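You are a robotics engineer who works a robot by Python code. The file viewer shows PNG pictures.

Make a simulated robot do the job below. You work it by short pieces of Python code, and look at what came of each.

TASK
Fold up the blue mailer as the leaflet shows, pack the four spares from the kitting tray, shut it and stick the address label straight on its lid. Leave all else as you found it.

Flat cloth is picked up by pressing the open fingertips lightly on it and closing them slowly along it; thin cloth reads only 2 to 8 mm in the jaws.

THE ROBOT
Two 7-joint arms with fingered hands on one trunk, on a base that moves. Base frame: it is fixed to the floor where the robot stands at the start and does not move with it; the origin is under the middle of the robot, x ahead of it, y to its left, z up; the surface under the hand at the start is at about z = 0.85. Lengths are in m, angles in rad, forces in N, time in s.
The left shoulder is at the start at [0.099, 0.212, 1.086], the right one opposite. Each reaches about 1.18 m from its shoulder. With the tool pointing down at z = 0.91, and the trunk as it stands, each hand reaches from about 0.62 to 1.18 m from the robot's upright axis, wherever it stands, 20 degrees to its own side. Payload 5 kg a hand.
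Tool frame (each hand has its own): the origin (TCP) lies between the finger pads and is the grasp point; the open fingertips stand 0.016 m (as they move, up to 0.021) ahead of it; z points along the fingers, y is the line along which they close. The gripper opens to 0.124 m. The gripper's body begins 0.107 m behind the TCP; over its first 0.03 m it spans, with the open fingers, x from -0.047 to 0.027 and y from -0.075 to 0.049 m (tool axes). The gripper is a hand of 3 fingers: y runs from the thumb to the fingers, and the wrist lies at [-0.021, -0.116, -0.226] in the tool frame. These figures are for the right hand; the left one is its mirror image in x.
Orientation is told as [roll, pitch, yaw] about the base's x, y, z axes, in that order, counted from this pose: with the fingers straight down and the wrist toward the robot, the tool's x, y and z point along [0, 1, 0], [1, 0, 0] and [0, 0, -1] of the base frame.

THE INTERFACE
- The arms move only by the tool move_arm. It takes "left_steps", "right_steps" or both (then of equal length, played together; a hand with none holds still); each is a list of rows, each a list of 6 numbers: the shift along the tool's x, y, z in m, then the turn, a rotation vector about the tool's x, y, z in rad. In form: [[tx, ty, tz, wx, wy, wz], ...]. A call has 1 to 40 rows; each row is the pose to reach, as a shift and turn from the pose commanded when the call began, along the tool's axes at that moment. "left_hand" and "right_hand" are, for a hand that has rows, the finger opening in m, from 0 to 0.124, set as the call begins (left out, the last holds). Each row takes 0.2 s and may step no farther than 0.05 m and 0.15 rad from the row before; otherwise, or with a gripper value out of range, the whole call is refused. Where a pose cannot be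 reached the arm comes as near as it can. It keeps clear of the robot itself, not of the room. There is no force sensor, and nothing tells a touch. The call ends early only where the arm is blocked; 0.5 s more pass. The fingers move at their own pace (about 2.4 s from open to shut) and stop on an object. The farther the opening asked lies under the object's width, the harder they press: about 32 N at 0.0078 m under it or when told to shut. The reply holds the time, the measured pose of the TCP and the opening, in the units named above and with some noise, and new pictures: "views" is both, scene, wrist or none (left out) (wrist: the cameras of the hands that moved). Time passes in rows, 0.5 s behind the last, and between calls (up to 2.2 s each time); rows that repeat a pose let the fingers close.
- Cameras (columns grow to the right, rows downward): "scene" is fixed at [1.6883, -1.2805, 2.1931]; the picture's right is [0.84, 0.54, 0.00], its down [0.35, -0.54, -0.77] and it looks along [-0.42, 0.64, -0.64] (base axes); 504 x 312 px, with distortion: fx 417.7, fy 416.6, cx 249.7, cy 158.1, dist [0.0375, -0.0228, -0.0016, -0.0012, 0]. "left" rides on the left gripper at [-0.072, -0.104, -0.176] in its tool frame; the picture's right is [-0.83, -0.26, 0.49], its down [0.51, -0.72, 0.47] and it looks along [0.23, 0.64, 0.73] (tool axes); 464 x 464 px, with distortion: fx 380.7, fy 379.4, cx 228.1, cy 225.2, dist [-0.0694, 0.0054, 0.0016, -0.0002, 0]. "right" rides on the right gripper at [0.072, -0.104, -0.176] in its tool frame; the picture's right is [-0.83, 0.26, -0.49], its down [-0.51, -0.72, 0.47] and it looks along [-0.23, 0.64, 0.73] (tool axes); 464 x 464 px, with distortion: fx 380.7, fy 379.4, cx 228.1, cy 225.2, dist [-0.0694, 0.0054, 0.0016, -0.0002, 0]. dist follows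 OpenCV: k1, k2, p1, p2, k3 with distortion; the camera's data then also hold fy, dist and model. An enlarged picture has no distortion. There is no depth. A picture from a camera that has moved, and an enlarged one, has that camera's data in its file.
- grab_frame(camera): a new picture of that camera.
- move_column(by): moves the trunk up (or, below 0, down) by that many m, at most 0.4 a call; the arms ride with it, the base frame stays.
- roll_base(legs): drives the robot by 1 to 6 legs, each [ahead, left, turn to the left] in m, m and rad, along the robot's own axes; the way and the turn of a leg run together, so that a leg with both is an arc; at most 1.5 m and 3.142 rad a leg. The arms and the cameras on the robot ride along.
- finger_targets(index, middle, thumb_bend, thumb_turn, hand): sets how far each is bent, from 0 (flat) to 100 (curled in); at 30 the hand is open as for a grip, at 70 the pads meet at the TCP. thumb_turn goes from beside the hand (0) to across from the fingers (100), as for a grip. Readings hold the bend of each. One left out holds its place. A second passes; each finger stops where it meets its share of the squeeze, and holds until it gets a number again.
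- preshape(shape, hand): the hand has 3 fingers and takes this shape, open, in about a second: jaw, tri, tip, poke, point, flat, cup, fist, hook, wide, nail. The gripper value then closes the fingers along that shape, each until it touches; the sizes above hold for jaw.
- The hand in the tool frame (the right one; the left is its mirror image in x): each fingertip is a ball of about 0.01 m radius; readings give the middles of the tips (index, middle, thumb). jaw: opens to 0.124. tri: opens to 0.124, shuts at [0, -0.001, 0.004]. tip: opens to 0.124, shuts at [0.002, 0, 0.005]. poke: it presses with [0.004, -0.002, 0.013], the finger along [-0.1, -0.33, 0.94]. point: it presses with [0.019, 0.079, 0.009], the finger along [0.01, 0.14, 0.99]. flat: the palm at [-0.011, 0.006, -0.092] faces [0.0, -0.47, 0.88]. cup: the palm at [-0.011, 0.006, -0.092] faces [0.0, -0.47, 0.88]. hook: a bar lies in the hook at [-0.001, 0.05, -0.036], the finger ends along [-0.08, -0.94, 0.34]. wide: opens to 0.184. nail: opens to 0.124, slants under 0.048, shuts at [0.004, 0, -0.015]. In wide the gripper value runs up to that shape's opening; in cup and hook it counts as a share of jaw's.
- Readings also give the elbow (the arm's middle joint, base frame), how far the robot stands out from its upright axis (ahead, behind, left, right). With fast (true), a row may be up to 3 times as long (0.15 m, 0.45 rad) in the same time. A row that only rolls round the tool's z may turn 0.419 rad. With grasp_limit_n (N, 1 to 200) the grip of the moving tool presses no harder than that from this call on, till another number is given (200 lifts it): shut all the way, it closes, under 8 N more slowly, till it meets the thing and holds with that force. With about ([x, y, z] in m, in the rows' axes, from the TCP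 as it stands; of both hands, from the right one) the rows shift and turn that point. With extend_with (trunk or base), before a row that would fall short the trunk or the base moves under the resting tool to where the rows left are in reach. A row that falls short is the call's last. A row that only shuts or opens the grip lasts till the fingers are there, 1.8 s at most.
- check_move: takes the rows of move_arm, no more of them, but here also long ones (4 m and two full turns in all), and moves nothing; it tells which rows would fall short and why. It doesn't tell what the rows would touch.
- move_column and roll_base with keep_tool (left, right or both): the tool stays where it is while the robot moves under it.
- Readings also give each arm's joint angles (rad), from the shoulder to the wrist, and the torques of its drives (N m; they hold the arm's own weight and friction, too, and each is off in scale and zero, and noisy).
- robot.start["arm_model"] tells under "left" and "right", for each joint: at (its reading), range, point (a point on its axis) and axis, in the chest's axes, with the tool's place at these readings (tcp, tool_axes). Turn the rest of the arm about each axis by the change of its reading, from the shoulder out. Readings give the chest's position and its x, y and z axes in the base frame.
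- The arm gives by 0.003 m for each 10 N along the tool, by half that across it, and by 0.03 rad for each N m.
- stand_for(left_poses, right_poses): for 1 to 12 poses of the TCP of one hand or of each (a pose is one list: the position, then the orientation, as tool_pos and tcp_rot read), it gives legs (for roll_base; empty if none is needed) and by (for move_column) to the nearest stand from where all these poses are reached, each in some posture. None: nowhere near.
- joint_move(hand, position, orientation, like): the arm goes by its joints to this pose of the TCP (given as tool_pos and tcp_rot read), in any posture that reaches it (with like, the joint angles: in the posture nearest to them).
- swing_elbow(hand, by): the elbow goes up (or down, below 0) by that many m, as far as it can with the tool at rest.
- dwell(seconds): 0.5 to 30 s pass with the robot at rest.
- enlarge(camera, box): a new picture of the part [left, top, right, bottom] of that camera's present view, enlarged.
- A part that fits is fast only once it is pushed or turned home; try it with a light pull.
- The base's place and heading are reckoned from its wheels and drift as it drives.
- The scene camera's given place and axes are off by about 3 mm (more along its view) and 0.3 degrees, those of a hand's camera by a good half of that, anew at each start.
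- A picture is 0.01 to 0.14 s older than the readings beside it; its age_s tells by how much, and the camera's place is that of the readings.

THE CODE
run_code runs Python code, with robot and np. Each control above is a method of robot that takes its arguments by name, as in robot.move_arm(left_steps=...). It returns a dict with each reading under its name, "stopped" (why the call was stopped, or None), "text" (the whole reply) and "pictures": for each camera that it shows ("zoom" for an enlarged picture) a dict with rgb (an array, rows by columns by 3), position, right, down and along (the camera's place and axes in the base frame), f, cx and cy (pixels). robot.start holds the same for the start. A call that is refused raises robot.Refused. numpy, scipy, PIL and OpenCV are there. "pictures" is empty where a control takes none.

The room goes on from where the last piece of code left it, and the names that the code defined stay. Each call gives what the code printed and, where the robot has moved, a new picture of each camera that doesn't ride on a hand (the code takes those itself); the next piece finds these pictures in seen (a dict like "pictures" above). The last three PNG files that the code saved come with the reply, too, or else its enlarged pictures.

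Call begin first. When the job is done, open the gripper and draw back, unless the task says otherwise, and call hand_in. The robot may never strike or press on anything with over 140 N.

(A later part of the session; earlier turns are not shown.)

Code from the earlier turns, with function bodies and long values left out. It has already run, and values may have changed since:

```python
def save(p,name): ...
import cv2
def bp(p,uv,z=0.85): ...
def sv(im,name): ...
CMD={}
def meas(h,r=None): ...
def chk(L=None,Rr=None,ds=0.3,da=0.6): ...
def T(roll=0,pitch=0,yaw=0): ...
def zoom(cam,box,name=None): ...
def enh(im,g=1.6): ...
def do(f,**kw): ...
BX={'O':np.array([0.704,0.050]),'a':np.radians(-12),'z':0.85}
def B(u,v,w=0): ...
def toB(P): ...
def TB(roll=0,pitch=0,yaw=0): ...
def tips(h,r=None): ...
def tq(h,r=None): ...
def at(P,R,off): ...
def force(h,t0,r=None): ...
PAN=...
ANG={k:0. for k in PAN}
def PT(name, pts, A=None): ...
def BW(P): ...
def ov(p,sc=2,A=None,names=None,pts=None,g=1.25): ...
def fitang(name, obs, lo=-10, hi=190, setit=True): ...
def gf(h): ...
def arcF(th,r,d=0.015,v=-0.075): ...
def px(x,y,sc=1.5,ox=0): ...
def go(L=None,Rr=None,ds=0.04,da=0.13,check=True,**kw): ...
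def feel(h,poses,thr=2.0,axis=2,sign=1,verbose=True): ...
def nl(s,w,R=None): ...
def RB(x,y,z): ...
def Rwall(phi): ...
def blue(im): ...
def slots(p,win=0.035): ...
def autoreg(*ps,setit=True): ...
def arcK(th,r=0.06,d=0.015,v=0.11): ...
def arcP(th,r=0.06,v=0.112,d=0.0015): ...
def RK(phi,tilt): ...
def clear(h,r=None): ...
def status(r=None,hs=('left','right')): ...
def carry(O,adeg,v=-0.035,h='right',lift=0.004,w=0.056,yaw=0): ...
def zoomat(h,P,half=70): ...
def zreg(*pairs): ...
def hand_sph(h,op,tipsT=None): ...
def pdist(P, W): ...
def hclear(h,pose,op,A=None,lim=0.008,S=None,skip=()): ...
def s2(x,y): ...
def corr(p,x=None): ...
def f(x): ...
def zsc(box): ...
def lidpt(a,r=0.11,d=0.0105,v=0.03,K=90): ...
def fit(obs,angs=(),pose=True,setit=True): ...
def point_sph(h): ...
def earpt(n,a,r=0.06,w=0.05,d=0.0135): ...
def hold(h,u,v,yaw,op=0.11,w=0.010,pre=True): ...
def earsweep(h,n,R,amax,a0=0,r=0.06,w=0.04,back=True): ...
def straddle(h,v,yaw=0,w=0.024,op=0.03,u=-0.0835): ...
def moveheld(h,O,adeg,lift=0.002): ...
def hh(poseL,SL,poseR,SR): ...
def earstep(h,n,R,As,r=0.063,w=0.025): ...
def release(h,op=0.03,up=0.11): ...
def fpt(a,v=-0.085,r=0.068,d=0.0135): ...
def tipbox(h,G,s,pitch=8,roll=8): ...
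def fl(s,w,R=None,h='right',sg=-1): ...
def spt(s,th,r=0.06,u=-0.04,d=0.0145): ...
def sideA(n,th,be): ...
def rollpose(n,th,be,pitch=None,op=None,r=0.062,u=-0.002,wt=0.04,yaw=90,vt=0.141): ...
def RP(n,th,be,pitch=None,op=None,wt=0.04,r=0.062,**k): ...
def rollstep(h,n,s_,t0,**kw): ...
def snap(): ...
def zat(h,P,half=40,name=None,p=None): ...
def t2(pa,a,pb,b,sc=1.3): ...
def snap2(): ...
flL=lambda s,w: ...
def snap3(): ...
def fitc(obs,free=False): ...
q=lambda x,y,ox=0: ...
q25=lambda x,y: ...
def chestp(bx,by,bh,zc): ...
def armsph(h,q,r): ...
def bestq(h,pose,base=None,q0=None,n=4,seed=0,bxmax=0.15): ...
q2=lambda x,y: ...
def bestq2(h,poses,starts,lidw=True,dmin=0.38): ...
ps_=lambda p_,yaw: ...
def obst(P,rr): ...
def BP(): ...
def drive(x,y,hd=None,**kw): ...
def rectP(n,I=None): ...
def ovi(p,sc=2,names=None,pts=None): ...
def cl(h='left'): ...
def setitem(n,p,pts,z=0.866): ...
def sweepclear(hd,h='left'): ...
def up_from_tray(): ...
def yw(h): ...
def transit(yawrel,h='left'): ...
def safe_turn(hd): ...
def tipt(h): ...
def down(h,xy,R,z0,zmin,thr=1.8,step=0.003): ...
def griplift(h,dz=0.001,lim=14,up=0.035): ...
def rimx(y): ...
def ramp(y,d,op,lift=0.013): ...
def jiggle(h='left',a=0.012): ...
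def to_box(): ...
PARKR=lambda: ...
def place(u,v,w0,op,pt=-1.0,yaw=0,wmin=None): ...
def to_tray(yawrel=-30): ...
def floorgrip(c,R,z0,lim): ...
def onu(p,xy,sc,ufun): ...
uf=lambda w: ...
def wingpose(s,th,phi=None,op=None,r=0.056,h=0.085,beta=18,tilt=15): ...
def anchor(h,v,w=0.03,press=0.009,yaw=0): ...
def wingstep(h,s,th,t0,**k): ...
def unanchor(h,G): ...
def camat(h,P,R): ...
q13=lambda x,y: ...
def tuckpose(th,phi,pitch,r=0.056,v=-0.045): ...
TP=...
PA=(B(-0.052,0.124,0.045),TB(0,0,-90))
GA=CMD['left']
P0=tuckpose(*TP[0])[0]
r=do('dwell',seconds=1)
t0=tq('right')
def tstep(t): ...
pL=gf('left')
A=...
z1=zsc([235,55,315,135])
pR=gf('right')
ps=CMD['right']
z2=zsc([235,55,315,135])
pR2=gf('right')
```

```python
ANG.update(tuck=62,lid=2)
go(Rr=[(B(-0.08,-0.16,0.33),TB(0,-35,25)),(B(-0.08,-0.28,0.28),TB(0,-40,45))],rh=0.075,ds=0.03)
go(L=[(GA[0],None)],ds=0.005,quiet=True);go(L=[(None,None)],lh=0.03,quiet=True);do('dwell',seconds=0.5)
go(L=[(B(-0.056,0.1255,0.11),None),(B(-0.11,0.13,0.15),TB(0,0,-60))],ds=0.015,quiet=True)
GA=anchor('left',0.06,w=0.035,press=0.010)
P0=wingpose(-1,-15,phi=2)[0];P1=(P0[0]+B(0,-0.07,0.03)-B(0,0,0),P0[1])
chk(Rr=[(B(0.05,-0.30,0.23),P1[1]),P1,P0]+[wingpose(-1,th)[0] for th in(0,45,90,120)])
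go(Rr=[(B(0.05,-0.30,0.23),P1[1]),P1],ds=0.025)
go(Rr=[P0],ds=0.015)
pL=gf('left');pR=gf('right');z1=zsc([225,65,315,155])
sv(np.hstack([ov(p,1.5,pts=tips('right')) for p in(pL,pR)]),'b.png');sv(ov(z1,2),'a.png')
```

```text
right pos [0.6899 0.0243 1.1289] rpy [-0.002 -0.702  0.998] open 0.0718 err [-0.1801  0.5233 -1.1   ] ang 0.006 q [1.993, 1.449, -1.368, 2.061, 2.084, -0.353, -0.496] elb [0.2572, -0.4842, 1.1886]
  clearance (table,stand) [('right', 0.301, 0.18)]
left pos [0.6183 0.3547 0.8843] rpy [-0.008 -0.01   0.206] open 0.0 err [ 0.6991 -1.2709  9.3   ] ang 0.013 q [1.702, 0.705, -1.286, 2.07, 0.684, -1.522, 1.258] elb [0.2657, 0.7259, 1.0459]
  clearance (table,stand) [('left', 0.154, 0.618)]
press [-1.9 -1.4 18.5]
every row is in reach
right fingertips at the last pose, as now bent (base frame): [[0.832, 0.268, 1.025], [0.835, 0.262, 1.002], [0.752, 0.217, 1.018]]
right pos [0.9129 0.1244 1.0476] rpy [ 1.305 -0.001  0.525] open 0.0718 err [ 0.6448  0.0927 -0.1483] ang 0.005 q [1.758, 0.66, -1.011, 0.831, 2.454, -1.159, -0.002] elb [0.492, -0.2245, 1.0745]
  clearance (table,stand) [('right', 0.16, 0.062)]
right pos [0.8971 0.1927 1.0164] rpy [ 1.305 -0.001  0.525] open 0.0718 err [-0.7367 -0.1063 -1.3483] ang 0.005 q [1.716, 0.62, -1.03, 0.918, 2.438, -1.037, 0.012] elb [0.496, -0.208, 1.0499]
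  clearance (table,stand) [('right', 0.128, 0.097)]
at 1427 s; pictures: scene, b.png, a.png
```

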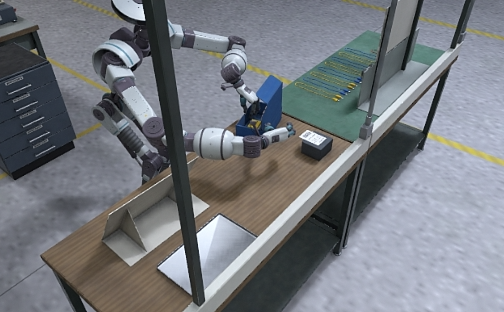

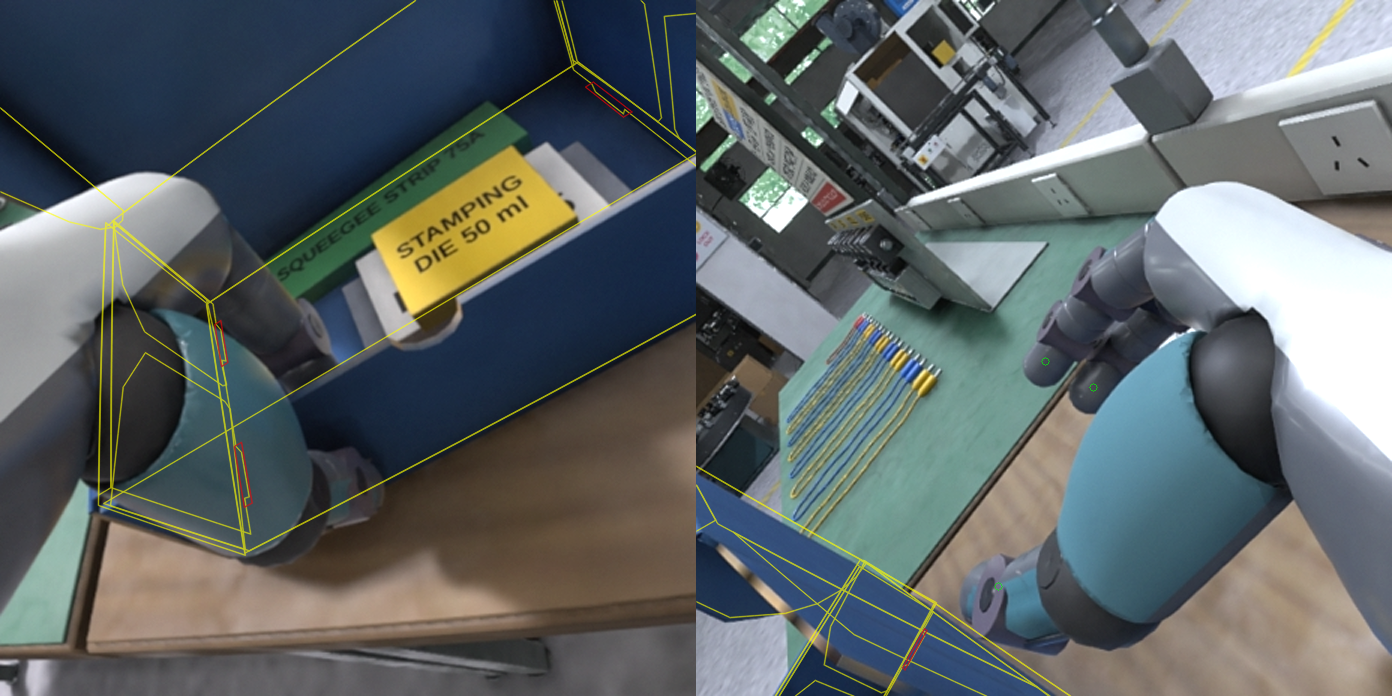

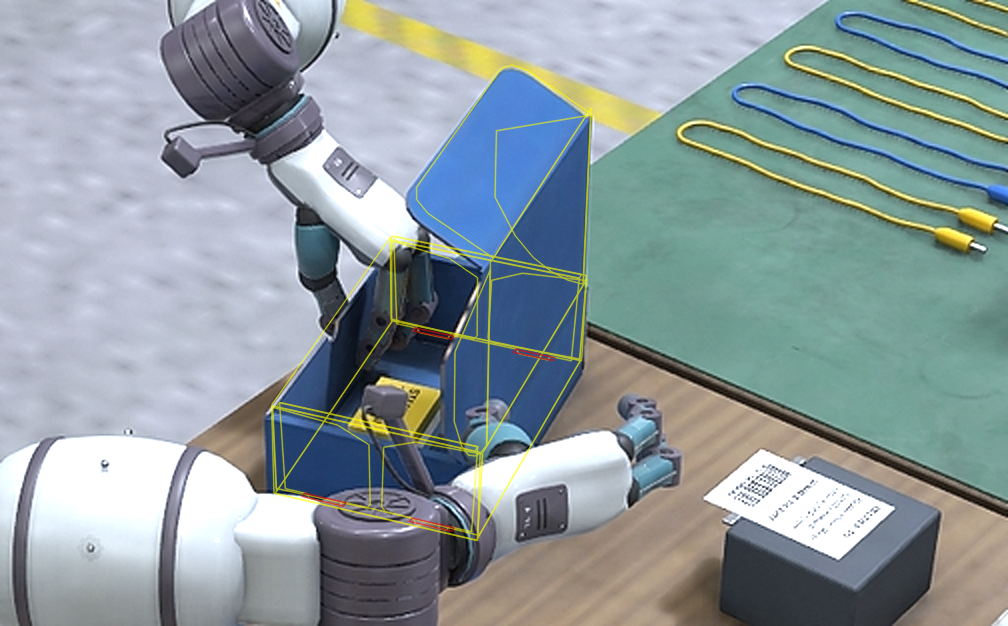

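```python
t0=tq('right');ims=[]
for th in(0,12,25,40,55,70,82,92,102,112,121,128):
    A=wingstep('right',-1,th,t0)
    if th in(55,128):do('dwell',seconds=0.5);ims.append(ov(gf('right'),1.3,A,names=['lid','wR','SR','K','tuck']))
for th in(115,100,85,72):
    ps,op,_=wingpose(-1,th,phi=0,op=0.07);go(Rr=[ps],rh=op,ds=0.008,quiet=True)
ims.append(ov(gf('right'),1.3,{'wR':88},names=['lid','wR','SR','K','tuck']));sv(np.hstack(ims),'b.png')
ps=CMD['right'];go(Rr=[(ps[0]+B(0.01,-0.06,0.01)-B(0,0,0),None),(B(-0.02,-0.28,0.25),TB(0,-40,50)),(B(-0.1,-0.25,0.26),TB(0,-30,20))],rh=0.01,ds=0.025,quiet=True)
unanchor('left',GA)
go(L=[(B(-0.15,0.12,0.17),TB(0,-10,-10)),camat('left',B(-0.30,0.20,0.34),TB(0,-25,-35))],lh=0.01,ds=0.03,quiet=True)
go(Rr=[camat('right',B(-0.27,-0.116,0.34),TB(0,-22,0))],ds=0.03)
zr=zat('right',B(0.05,-0.116,0.17),90);zl=zat('left',B(0.05,-0.116,0.17),75);sv(np.hstack([ov(z,2,names=[],g=1.5) for z in(zl,zr)]),'a.png')
```

```text
0 F [ 2.   2.2 -1.1] err [ 1.3 -0.3 -0.2] op 0.075/0.072 [ 0.19  -0.142  0.174  0.102 -0.176  0.166]
12 F [ 1.1  3.  -0.2] err [ 1.8 -0.1  0.5] op 0.075/0.076 [ 0.166 -0.144  0.174  0.078 -0.175  0.166]
25 F [4.6 4.8 1.4] err [-0.7  0.5 -0.1] op 0.075/0.073 [ 0.144 -0.141  0.17   0.055 -0.175  0.163]
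40 F [4.6 5.3 1.9] err [ 1.3 -1.  -1. ] op 0.075/0.077 [ 0.13  -0.138  0.166  0.041 -0.17   0.158]
55 F [5.8 4.7 3.4] err [-0.6 -0.  -1.6] op 0.075/0.075 [ 0.116 -0.128  0.162  0.025 -0.163  0.156]
70 F [6.7 6.4 1.7] err [-0.6  1.5 -0.7] op 0.075/0.074 [ 0.109 -0.115  0.163  0.019 -0.149  0.155]
82 F [2.7 3.9 3.1] err [-0.2 -0.4 -1.2] op 0.075/0.077 [ 0.108 -0.106  0.166  0.019 -0.138  0.159]
92 F [1.3 2.  1.9] err [ 0.   0.2 -1. ] op 0.066/0.057 [ 0.098 -0.101  0.17   0.032 -0.126  0.163]
102 F [3.1 5.2 0.8] err [0.1 0.9 1. ] op 0.057/0.061 [ 0.099 -0.09   0.175  0.023 -0.118  0.168]
112 F [1.8 3.4 1.9] err [ 1.5 -0.9 -1.3] op 0.055/0.054 [ 0.1   -0.082  0.174  0.029 -0.11   0.166]
121 F [-1.1  1.4  1.3] err [ 0.1 -0.3  0.1] op 0.052/0.052 [ 0.098 -0.074  0.176  0.03  -0.1    0.169]
128 F [2.  4.4 1.9] err [0.2 0.7 1.4] op 0.050/0.051 [ 0.098 -0.066  0.177  0.033 -0.092  0.17 ]
right pos [0.6437 0.1086 1.0637] rpy [ 0.001 -0.384  0.211] open 0.008 err [-0.3807  0.4898 -2.0747] ang 0.004 q [1.735, 1.035, -1.04, 2.384, 0.616, -1.497, 1.197] elb [0.4019, -0.3734, 1.1095]
  clearance (table,stand) [('right', 0.212, 0.247)]
at 1458 s; pictures: scene, b.png, a.png
```

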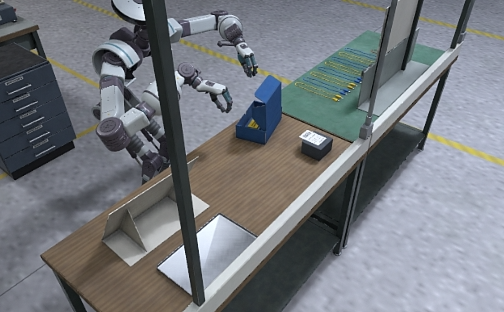

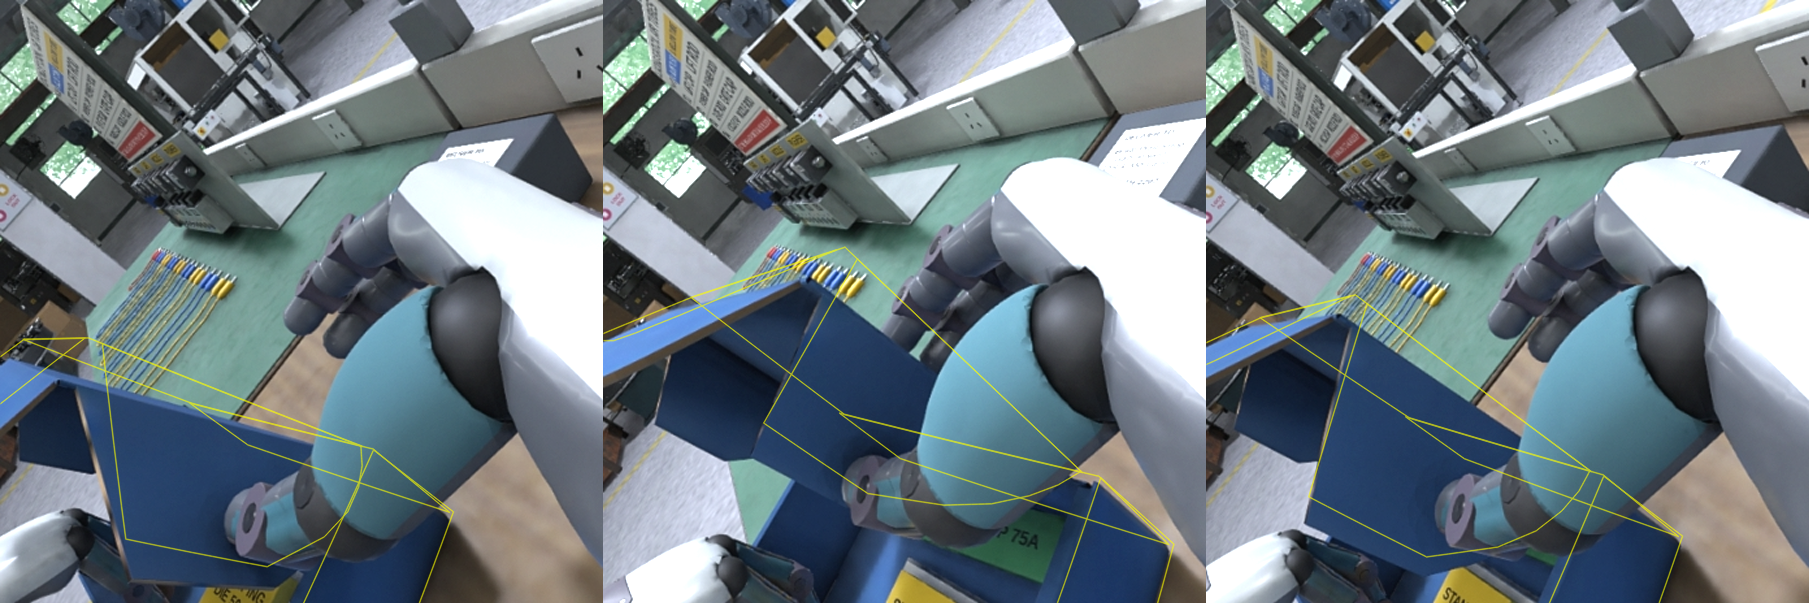

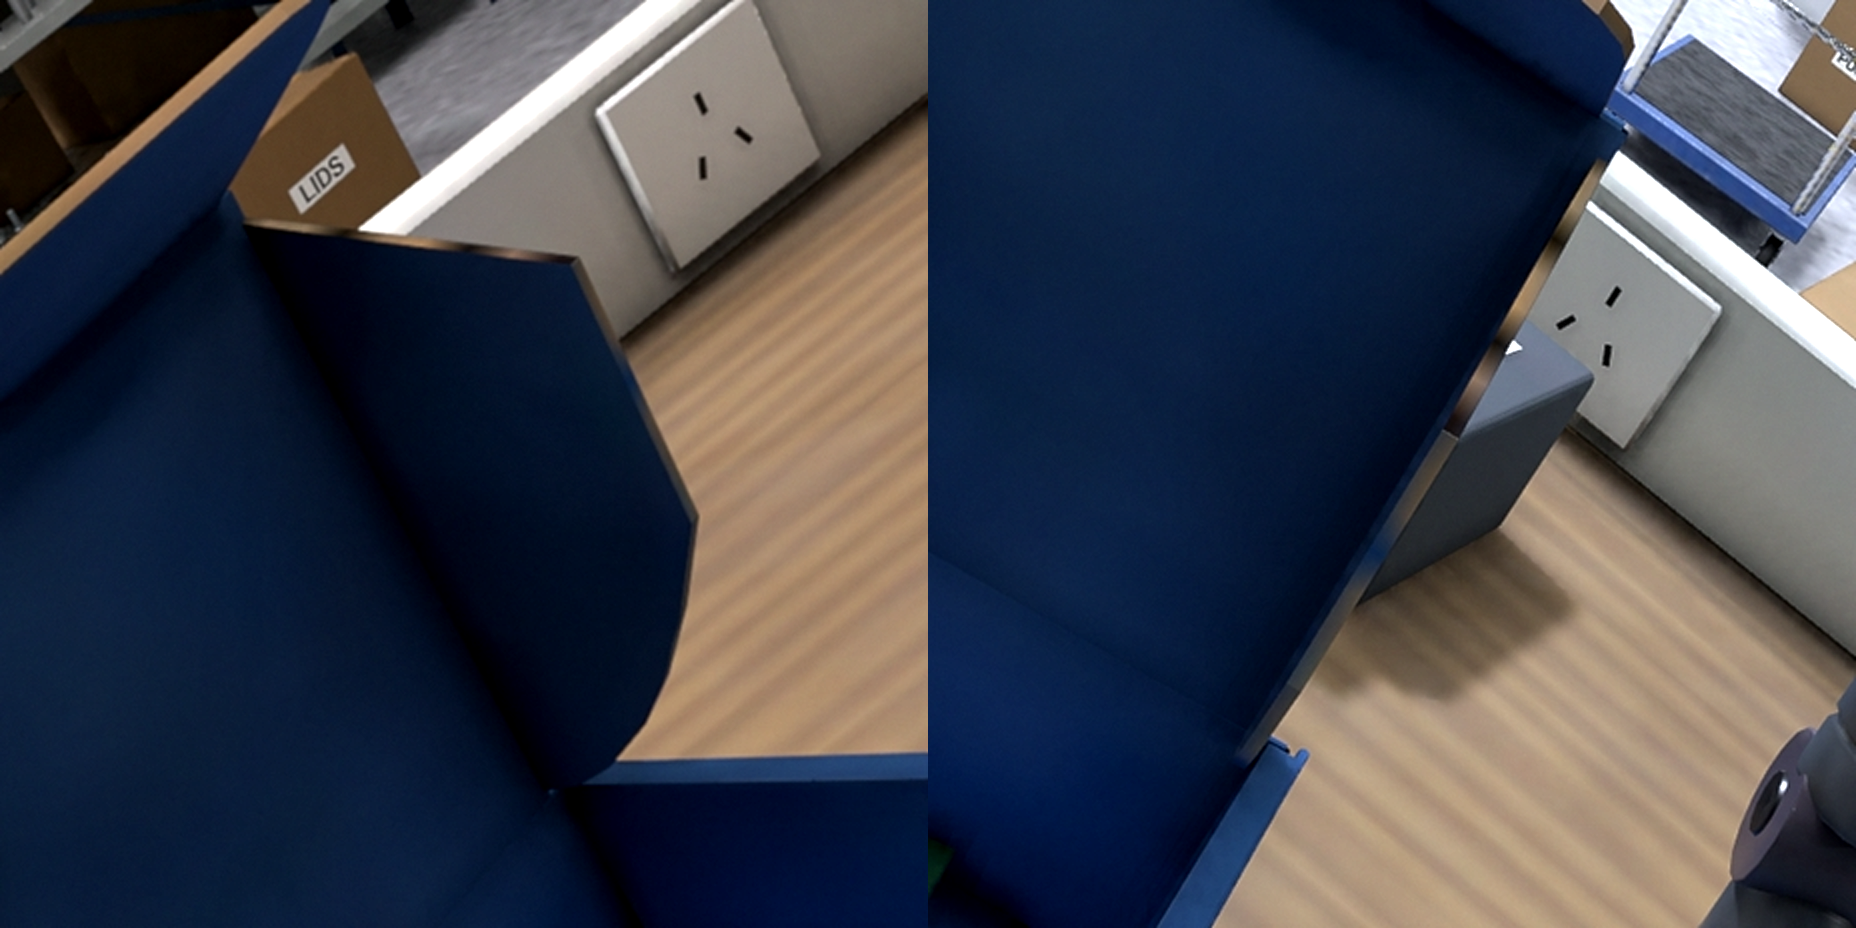

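```python
import inspect
print(ANG, BX, PAN)
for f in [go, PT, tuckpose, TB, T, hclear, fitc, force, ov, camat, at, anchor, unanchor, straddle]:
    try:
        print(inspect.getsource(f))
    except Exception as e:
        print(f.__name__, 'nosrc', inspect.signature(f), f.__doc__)
status()
```

```text
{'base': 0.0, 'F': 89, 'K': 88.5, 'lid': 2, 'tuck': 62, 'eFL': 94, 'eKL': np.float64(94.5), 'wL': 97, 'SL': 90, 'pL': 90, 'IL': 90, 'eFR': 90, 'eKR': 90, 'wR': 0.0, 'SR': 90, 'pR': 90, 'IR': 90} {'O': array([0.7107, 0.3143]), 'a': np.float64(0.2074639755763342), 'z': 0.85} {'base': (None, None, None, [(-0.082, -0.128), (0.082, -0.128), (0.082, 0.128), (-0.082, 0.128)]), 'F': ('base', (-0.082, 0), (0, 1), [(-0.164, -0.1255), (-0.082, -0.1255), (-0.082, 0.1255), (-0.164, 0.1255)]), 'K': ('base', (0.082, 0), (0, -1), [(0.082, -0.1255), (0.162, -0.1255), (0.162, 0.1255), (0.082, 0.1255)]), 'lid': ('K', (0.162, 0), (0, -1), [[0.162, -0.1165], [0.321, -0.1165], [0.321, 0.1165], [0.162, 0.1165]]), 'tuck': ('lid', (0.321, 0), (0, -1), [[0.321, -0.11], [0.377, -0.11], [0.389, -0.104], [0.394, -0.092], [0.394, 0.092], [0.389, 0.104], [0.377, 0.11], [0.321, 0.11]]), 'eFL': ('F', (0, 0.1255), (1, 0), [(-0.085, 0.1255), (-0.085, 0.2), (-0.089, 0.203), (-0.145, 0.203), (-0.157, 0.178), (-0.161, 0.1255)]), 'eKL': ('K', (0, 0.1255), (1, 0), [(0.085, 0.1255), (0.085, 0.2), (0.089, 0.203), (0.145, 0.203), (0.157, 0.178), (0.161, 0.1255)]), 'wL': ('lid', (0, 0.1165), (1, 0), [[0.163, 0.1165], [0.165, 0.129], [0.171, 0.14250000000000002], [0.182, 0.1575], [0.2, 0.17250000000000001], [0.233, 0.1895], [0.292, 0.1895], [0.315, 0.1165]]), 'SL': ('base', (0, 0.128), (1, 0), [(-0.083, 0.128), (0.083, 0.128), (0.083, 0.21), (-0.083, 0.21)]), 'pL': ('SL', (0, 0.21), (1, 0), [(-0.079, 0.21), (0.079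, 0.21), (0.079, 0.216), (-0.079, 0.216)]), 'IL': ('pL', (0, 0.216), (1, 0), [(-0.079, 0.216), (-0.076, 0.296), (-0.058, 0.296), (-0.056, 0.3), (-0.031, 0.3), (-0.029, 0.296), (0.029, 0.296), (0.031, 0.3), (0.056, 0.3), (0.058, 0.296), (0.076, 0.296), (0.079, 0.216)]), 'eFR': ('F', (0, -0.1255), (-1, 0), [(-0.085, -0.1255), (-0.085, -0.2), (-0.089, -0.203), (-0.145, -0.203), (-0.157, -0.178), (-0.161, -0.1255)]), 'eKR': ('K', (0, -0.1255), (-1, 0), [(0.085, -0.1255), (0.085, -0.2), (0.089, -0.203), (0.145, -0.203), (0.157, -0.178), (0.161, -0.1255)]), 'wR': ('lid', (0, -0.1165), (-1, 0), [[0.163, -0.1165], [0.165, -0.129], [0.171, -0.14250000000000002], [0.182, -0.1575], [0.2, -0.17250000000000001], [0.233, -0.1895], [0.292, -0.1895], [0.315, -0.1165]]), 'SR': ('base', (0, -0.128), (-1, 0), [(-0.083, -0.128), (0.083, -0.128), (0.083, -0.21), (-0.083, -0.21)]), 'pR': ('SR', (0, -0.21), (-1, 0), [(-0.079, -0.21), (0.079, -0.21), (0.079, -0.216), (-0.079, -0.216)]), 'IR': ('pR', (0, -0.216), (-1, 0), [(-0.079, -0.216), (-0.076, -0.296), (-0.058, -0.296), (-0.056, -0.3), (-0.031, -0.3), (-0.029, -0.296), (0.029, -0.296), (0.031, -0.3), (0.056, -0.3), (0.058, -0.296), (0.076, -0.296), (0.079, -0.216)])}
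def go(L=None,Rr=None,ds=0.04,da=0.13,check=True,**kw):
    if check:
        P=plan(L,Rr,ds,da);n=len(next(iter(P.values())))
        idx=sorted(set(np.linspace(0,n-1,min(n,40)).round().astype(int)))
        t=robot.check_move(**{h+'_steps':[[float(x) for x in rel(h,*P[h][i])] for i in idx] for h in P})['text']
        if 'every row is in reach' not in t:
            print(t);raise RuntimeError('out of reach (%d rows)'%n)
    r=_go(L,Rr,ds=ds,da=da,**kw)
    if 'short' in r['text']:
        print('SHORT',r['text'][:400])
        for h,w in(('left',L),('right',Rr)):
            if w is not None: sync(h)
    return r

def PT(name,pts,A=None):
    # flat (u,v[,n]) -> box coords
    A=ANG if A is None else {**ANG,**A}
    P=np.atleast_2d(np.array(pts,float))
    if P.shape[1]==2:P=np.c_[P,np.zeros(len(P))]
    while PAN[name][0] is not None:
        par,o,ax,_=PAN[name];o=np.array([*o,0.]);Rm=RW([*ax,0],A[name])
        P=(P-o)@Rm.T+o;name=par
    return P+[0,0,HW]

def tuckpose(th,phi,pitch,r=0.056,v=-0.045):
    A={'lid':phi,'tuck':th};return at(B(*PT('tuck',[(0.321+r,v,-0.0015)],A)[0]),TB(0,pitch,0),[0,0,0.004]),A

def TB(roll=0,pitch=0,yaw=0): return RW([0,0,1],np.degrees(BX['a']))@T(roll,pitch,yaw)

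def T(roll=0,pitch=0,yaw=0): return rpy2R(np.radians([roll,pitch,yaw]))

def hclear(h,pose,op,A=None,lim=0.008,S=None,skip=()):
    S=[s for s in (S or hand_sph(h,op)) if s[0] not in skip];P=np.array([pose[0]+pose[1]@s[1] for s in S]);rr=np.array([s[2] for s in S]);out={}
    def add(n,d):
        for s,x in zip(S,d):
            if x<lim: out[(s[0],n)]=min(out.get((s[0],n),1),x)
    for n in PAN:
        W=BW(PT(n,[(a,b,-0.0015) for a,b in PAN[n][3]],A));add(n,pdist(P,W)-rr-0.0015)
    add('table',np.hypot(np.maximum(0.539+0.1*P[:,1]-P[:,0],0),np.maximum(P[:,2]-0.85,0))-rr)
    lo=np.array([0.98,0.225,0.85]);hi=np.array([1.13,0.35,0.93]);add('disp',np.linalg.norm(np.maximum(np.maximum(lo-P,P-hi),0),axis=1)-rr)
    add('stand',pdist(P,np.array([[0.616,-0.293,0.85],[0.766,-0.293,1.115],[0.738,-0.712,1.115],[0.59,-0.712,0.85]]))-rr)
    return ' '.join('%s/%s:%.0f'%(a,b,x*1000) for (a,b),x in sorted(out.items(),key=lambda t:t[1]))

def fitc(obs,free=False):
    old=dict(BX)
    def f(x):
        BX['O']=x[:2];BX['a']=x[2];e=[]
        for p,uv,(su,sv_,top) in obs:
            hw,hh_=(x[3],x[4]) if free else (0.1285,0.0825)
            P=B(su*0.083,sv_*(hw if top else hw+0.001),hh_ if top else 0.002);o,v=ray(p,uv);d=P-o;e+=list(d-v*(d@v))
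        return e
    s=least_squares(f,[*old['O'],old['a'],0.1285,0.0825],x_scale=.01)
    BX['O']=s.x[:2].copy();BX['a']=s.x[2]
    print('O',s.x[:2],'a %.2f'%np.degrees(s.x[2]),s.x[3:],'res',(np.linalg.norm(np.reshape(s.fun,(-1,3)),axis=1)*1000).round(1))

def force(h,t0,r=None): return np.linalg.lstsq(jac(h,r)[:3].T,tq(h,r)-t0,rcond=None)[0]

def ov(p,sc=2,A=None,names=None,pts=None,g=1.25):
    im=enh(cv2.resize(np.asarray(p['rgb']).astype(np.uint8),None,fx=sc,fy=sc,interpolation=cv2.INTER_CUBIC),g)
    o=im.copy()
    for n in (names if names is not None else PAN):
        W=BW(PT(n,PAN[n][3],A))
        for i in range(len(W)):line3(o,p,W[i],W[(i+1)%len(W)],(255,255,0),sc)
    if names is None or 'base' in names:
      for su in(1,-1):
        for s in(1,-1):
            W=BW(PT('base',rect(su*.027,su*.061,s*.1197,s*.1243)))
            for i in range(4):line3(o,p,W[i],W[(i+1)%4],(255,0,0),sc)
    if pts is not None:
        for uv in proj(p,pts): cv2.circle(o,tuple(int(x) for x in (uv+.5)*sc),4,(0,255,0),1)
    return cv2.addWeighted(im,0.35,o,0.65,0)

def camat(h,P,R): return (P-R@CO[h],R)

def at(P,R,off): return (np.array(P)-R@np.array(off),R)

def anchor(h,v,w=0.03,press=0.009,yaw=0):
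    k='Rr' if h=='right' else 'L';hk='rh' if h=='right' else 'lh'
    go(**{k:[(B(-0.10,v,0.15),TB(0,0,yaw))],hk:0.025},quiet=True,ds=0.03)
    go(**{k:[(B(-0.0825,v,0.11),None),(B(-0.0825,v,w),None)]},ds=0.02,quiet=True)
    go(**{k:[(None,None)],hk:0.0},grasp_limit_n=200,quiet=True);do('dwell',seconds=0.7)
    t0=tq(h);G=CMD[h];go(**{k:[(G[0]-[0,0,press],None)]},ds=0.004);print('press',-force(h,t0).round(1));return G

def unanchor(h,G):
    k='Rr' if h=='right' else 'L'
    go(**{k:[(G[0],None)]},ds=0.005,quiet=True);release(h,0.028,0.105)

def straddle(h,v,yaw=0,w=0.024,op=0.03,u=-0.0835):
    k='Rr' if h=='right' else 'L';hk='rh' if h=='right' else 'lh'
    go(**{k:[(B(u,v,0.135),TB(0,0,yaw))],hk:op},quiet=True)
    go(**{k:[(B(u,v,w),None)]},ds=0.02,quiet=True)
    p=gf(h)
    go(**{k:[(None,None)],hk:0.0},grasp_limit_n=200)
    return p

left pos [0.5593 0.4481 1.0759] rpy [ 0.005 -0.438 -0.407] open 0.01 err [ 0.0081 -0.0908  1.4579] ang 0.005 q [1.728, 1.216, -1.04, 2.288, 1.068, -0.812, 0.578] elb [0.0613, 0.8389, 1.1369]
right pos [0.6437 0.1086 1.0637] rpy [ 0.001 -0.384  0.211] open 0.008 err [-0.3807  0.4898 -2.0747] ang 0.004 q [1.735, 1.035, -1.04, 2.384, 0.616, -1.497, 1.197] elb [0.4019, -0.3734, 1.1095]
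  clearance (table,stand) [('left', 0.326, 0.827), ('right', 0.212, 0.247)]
at 1458 s; pictures: none, as the robot has not moved
```

```python
ANG['wR']=90
pl=gf('left');pr=gf('right')
save(ov(pl),'a.png') if False else None
```

```text
at 1458 s; pictures: none, as the robot has not moved
```

```python
names=['base','F','K','lid','tuck','wL','wR','SL','SR']
sv(ov(pl,names=names),'a.png');sv(ov(pr,names=names),'b.png')
z=zsc([225,55,315,155]);save(z,'c.png')
```

```text
at 1458 s; pictures: a.png, b.png, c.png
```

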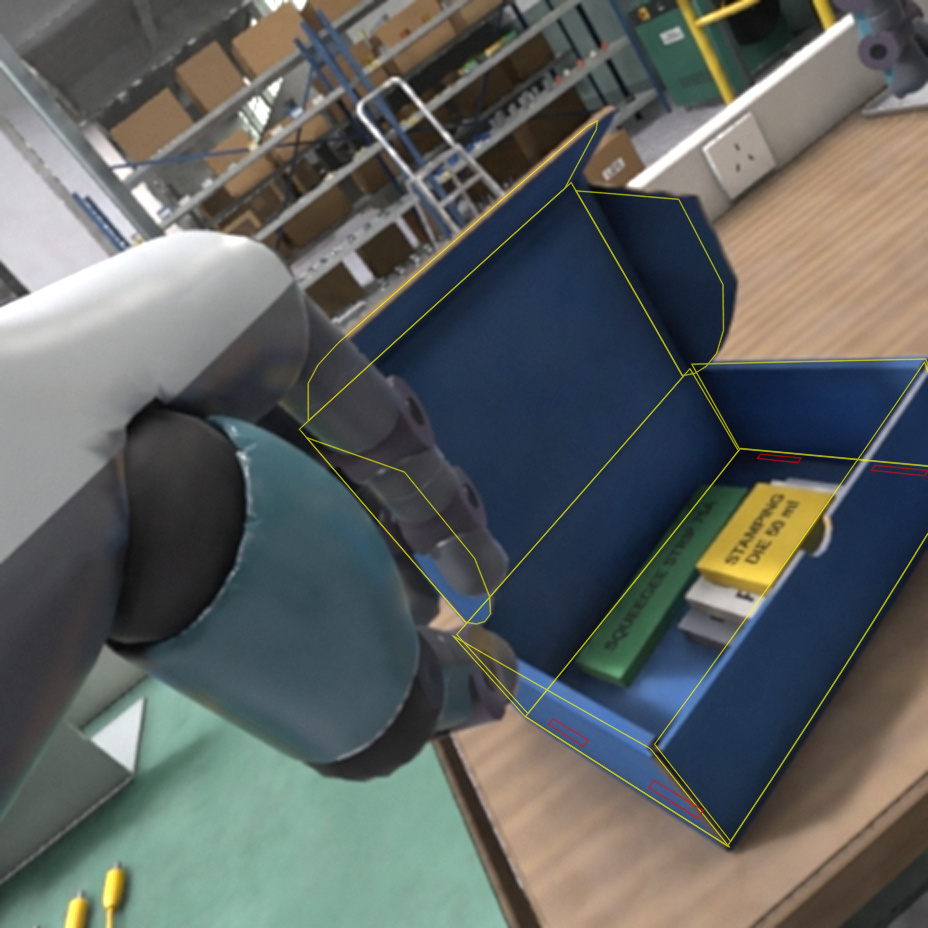

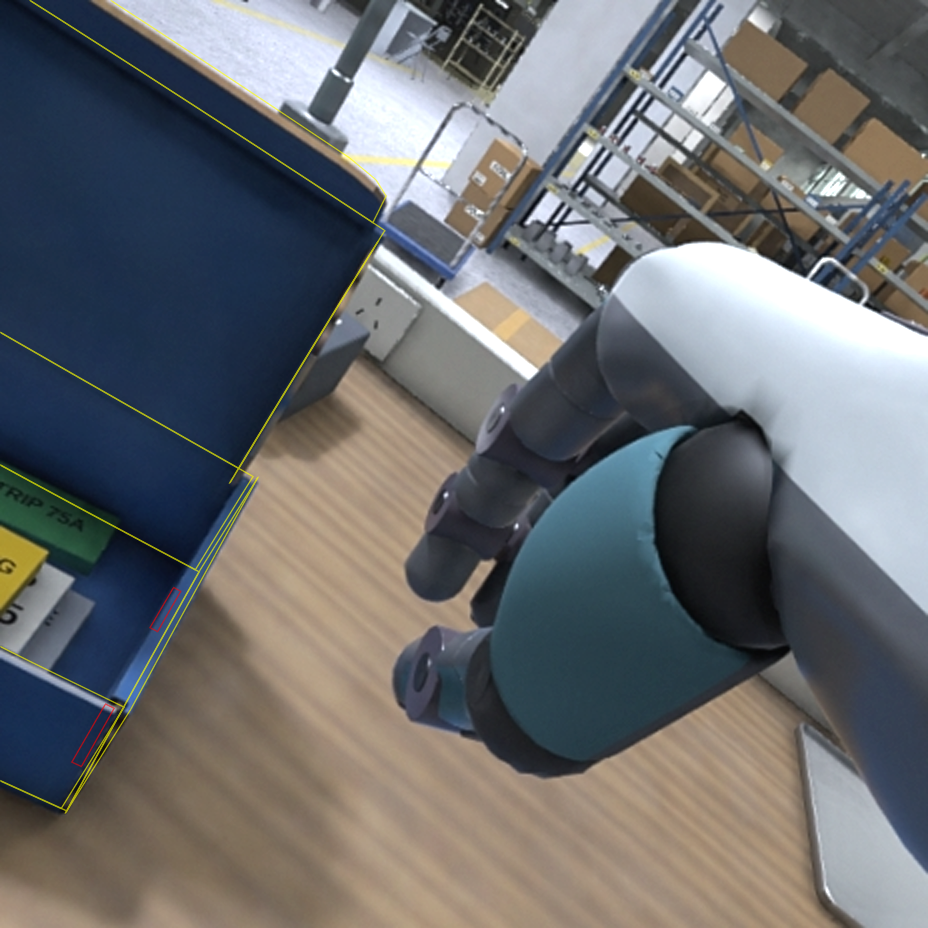

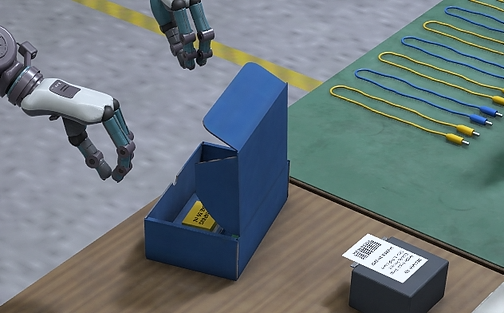

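```python
z1=zoom('left',[260,40,400,220]);z2=zoom('right',[80,70,220,260])
sv(ov(z1,names=names,g=1.6),'a.png');sv(enh(cv2.resize(np.asarray(z2['rgb']).astype(np.uint8),None,fx=2,fy=2,interpolation=cv2.INTER_CUBIC),1.8),'b.png')
print(toB(pl['position']),toB(pr['position']))
```

```text
[-0.3027  0.1976  0.3399] [-0.269  -0.1171  0.3398]
at 1458 s; pictures: a.png, b.png
```

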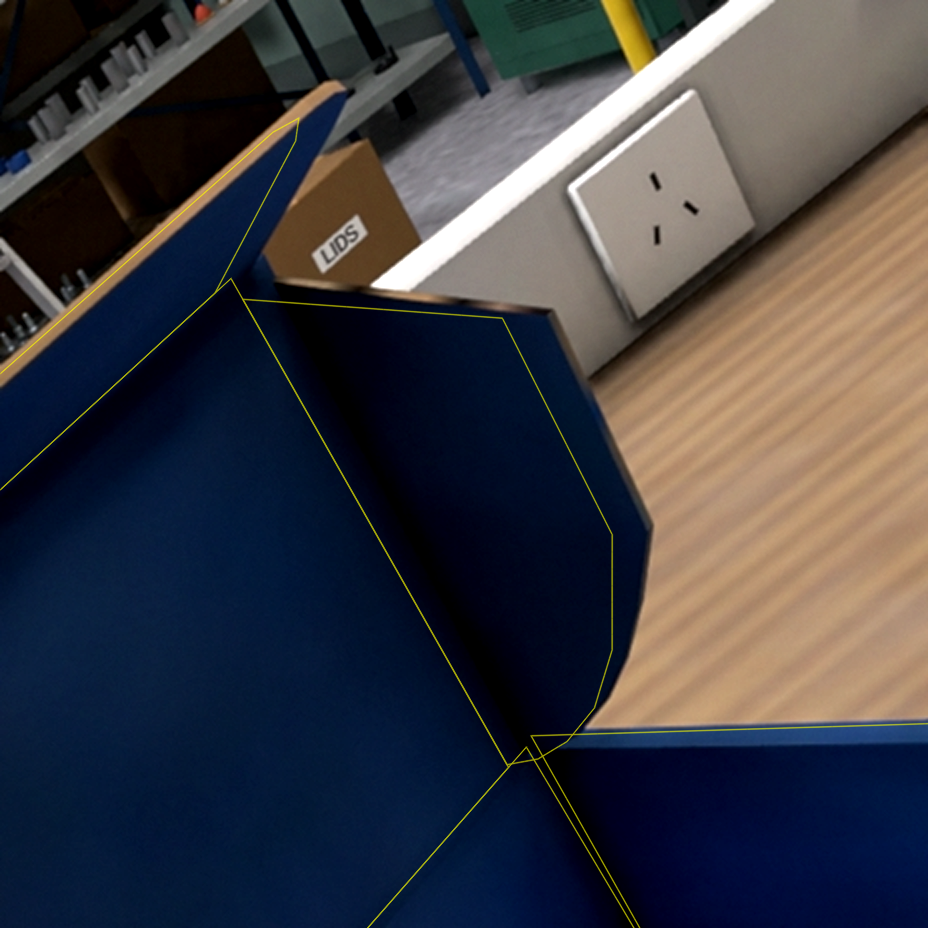

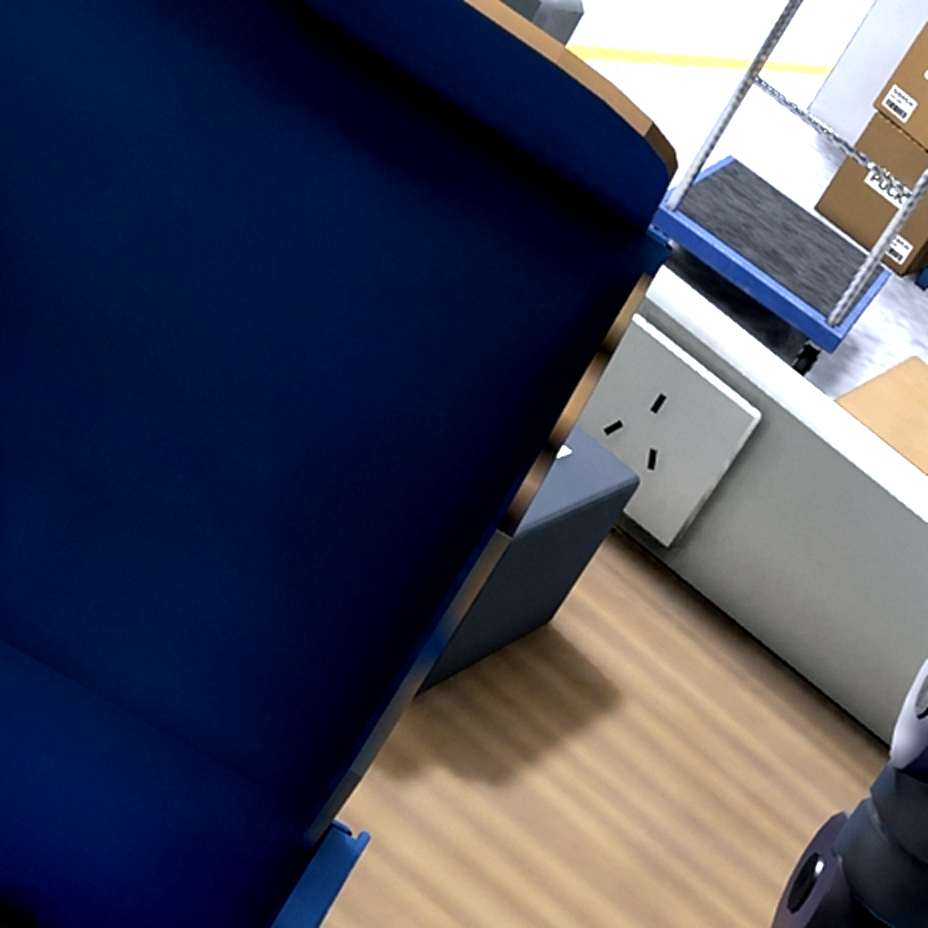

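```python
ANG['lid']=5.5;ANG['tuck']=58
sv(ov(z1,names=names,g=1.6),'a.png');sv(ov(pr,names=names),'b.png')
# contents
for n,uv,w in [('yellow front-left',(768,590),0.045),('yellow back-left',(697,570),0.045),('yellow back-right',(762,483),0.045),('green FL',(622,684),0.02),('green BL',(577,660),0.02)]:
    print(n,toB(bp(pl,q2(*uv),0.85+w)).round(3))
for n,uv,w in [('yellow BR',(48,547),0.045),('white BR',(75,574),0.022),('grey BR',(94,601),0.004),('green R',(120,515),0.02)]:
    print(n,toB(bp(pr,q2(*uv),0.85+w)).round(3))
```

```text
yellow front-left [-0.052  0.014  0.045]
yellow back-left [-0.003  0.014  0.045]
yellow back-right [-0.002 -0.059  0.045]
green FL [0.014 0.086 0.02 ]
green BL [0.056 0.085 0.02 ]
yellow BR [ 0.004 -0.059  0.045]
white BR [ 0.018 -0.074  0.022]
grey BR [ 0.024 -0.088  0.004]
green R [ 0.073 -0.073  0.02 ]
at 1458 s; pictures: a.png, b.png
```

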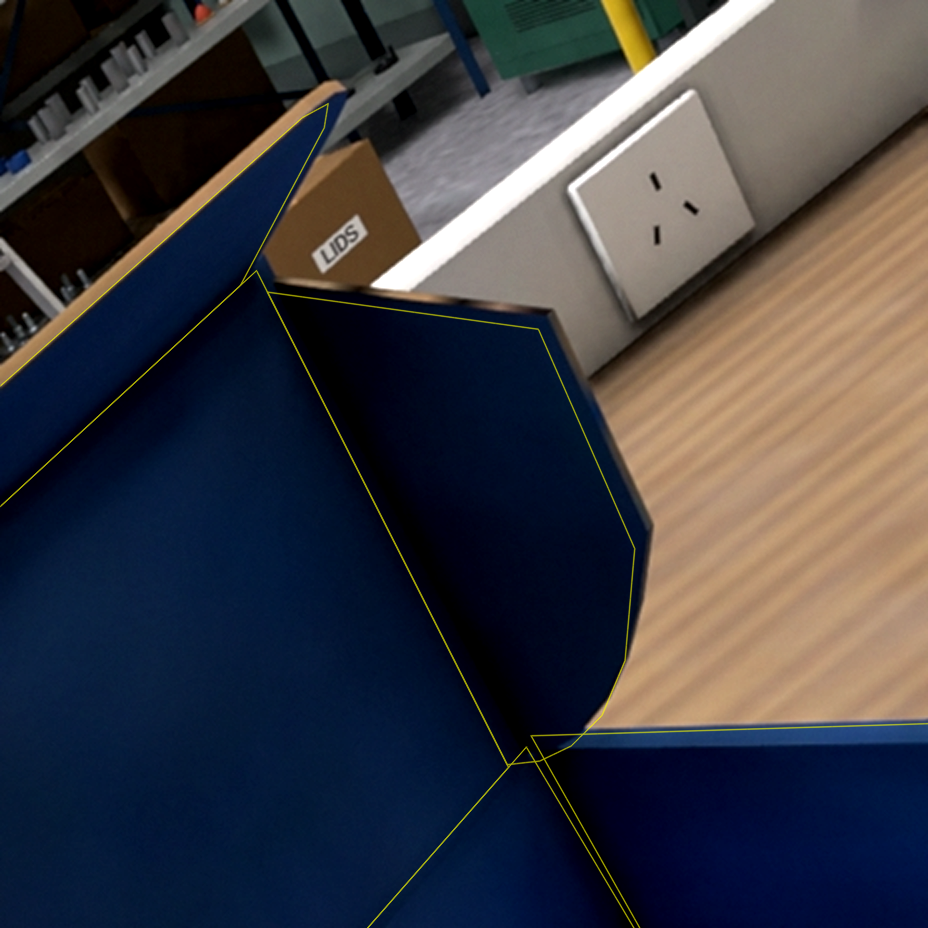

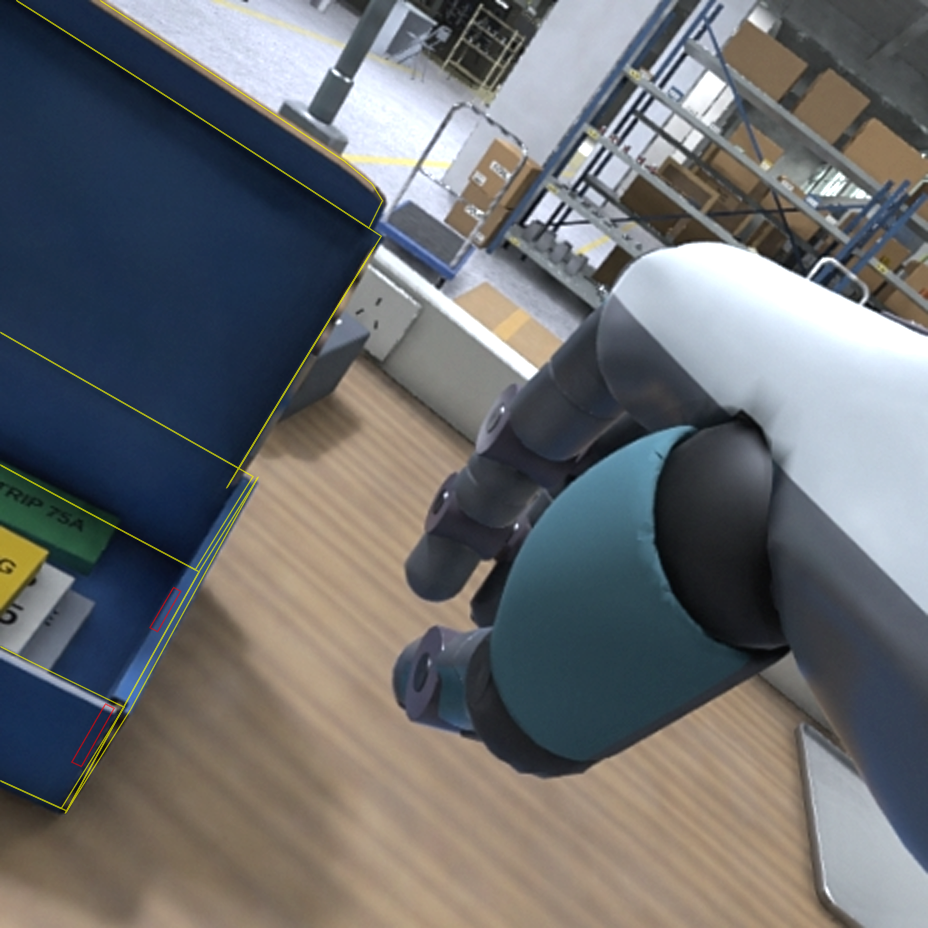

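```python
ANG['lid']=5;ANG['tuck']=60
OPC=0.058
TH=np.array([0,-0.0398,0.0036]);FI=np.array([-0.0035,0.038,0.005])
def lidpose(phi,th,r=0.05,v=0.0,pitch=None,gap=0.0,lift=0.0):
    A={'lid':phi,'tuck':th}
    Pt=B(*PT('tuck',[(0.321+r,v,-0.0135-lift)],A)[0])
    o=PT('lid',[(0.2,0,0)],A)[0];n=PT('lid',[(0.2,0,-1)],A)[0]-o
    if pitch is None:
        from scipy.optimize import brentq
        f=lambda p:(toB(Pt+TB(0,p,0)@(FI-TH))-o)@n-0.0135-gap
        pitch=brentq(f,-60,70)
    R=TB(0,pitch,0);return at(Pt,R,TH),A,pitch
for phi,th in [(5,60),(15,66),(25,69),(35,72),(45,75),(50,82),(55,92),(58,100),(61,106),(64,106),(68,106),(70,104)]:
    P,A,p=lidpose(phi,th)
    tip=PT('tuck',[(0.394,0,-0.003)],A)[0]
    print(phi,th,'pitch %.1f'%p,'tcp',toB(P[0]).round(3),'thumb',toB(P[0]+P[1]@TH).round(3),'fing',toB(P[0]+P[1]@FI).round(3),'tip',tip.round(4),hclear('right',P,OPC,A,0.006,skip=('thT','idxT','midT')))
BS=(B(0.099,0,0.045),TB(0,0,-90))
print(hclear('left',BS,0.08,{'lid':45,'tuck':75},0.02))
chk(L=[(B(-0.05,0.25,0.30),TB(0,0,-60)),(B(0.11,0.0,0.22),TB(0,0,-90)),BS])
chk(Rr=[(B(-0.08,-0.1,0.33),TB(0,-10,0)),lidpose(5,60,pitch=0,lift=0.02)[0],lidpose(25,69,pitch=0)[0],lidpose(45,75)[0],lidpose(58,100)[0],lidpose(68,106)[0]])
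```

```text
Traceback (most recent call last):
  File "code221", line 14, in <module>
    P,A,p=lidpose(phi,th)
          ~~~~~~~^^^^^^^^
  File "code221", line 11, in lidpose
    pitch=brentq(f,-60,70)
ValueError: f(a) and f(b) must have different signs
at 1458 s; pictures: none, as the robot has not moved
```

```python
def lidpose(phi,th,r=0.05,v=0.0,pitch=None,gap=0.0,lift=0.0):
    A={'lid':phi,'tuck':th}
    Pt=B(*PT('tuck',[(0.321+r,v,-0.0135-lift)],A)[0])
    o=PT('lid',[(0.2,0,0)],A)[0];n=PT('lid',[(0.2,0,-1)],A)[0]-o
    if pitch is None:
        from scipy.optimize import brentq
        f=lambda p:(toB(Pt+TB(0,p,0)@(FI-TH))-o)@n-0.0135-gap
        pitch=brentq(f,-60,20) if f(20)<0 else 20
        pitch=min(pitch,0)
    R=TB(0,pitch,0);return at(Pt,R,TH),A,pitch
for phi,th in [(5,60),(15,66),(25,69),(35,72),(45,75),(50,82),(55,92),(58,100),(61,106),(64,106),(68,106),(70,104)]:
    P,A,p=lidpose(phi,th)
    tip=PT('tuck',[(0.394,0,-0.003)],A)[0]
    print(phi,th,'pitch %.1f'%p,'tcp',toB(P[0]).round(3),'thumb',toB(P[0]+P[1]@TH).round(3),'fing',toB(P[0]+P[1]@FI).round(3),'tip',tip.round(4),hclear('right',P,OPC,A,0.006,skip=('thT','idxT','midT')))
BS=(B(0.099,0,0.045),TB(0,0,-90))
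print(hclear('left',BS,0.08,{'lid':45,'tuck':75},0.02))
chk(L=[(B(-0.05,0.25,0.30),TB(0,0,-60)),(B(0.11,0.0,0.22),TB(0,0,-90)),BS])
chk(Rr=[(B(-0.08,-0.1,0.33),TB(0,-10,0)),lidpose(5,60,pitch=0,lift=0.02)[0],lidpose(25,69,pitch=0)[0],lidpose(45,75)[0],lidpose(58,100)[0],lidpose(68,106)[0]])
```

```text
5 60 pitch 0.0 tcp [ 0.075 -0.     0.278] thumb [ 0.036 -0.     0.275] fing [ 0.113 -0.003  0.273] tip [0.0104 0.     0.2754] 
15 66 pitch 0.0 tcp [ 0.04  -0.     0.262] thumb [ 0.    -0.     0.258] fing [ 0.078 -0.004  0.257] tip [-0.0243  0.      0.2523] 
25 69 pitch 0.0 tcp [0.01  0.    0.242] thumb [-0.03   0.     0.239] fing [ 0.048 -0.003  0.237] tip [-0.0524  0.      0.2271] 
35 72 pitch 0.0 tcp [-0.016 -0.     0.217] thumb [-0.055  0.     0.214] fing [ 0.022 -0.003  0.212] tip [-0.0748  0.      0.1974] 
45 75 pitch -3.1 tcp [-0.036 -0.     0.191] thumb [-0.076  0.     0.185] fing [ 0.002 -0.004  0.188] tip [-0.0909  0.      0.1646] 
50 82 pitch -11.3 tcp [-0.043 -0.     0.176] thumb [-0.082  0.     0.165] fing [-0.005 -0.004  0.179] tip [-0.0924  0.      0.1417] 
55 92 pitch -19.8 tcp [-0.047 -0.     0.159] thumb [-0.083 -0.     0.142] fing [-0.009 -0.004  0.168] tip [-0.0875  0.      0.1176] 
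58 100 pitch -24.3 tcp [-0.046  0.     0.148] thumb [-0.081  0.     0.129] fing [-0.009 -0.003  0.159] tip [-0.0804  0.      0.1035] 
61 106 pitch -27.6 tcp [-0.045  0.     0.139] thumb [-0.078  0.     0.117] fing [-0.009 -0.003  0.152] tip [-0.0741  0.      0.0922] 
64 106 pitch -30.6 tcp [-0.048 -0.     0.132] thumb [-0.08   0.     0.109] fing [-0.012 -0.004  0.147] tip [-0.0744  0.      0.084 ] 
68 106 pitch -34.6 tcp [-0.051 -0.     0.123] thumb [-0.082 -0.     0.097] fing [-0.017 -0.004  0.14 ] tip [-0.0742  0.      0.0729] 
70 104 pitch -36.6 tcp [-0.054  0.     0.119] thumb [-0.084  0.     0.092] fing [-0.02  -0.004  0.137] tip [-0.0763  0.      0.0678] 
idx2/K:-8 idx1/lid:-7 idx2/lid:-7 idx1/K:-7 idxT/K:-7 th2/K:-1 th2/lid:1 thT/K:2 th1/lid:14 mid1/K:16 mid2/K:16 mid1/lid:17 mid2/lid:17 th1/K:18 midT/K:18
every row is in reach
left fingertips at the last pose, as now bent (base frame): [[0.804, 0.318, 0.89], [0.826, 0.323, 0.89], [0.805, 0.35, 0.892]]
every row is in reach
right fingertips at the last pose, as now bent (base frame): [[0.674, 0.315, 0.976], [0.679, 0.292, 0.976], [0.651, 0.302, 0.96]]
at 1458 s; pictures: scene
```

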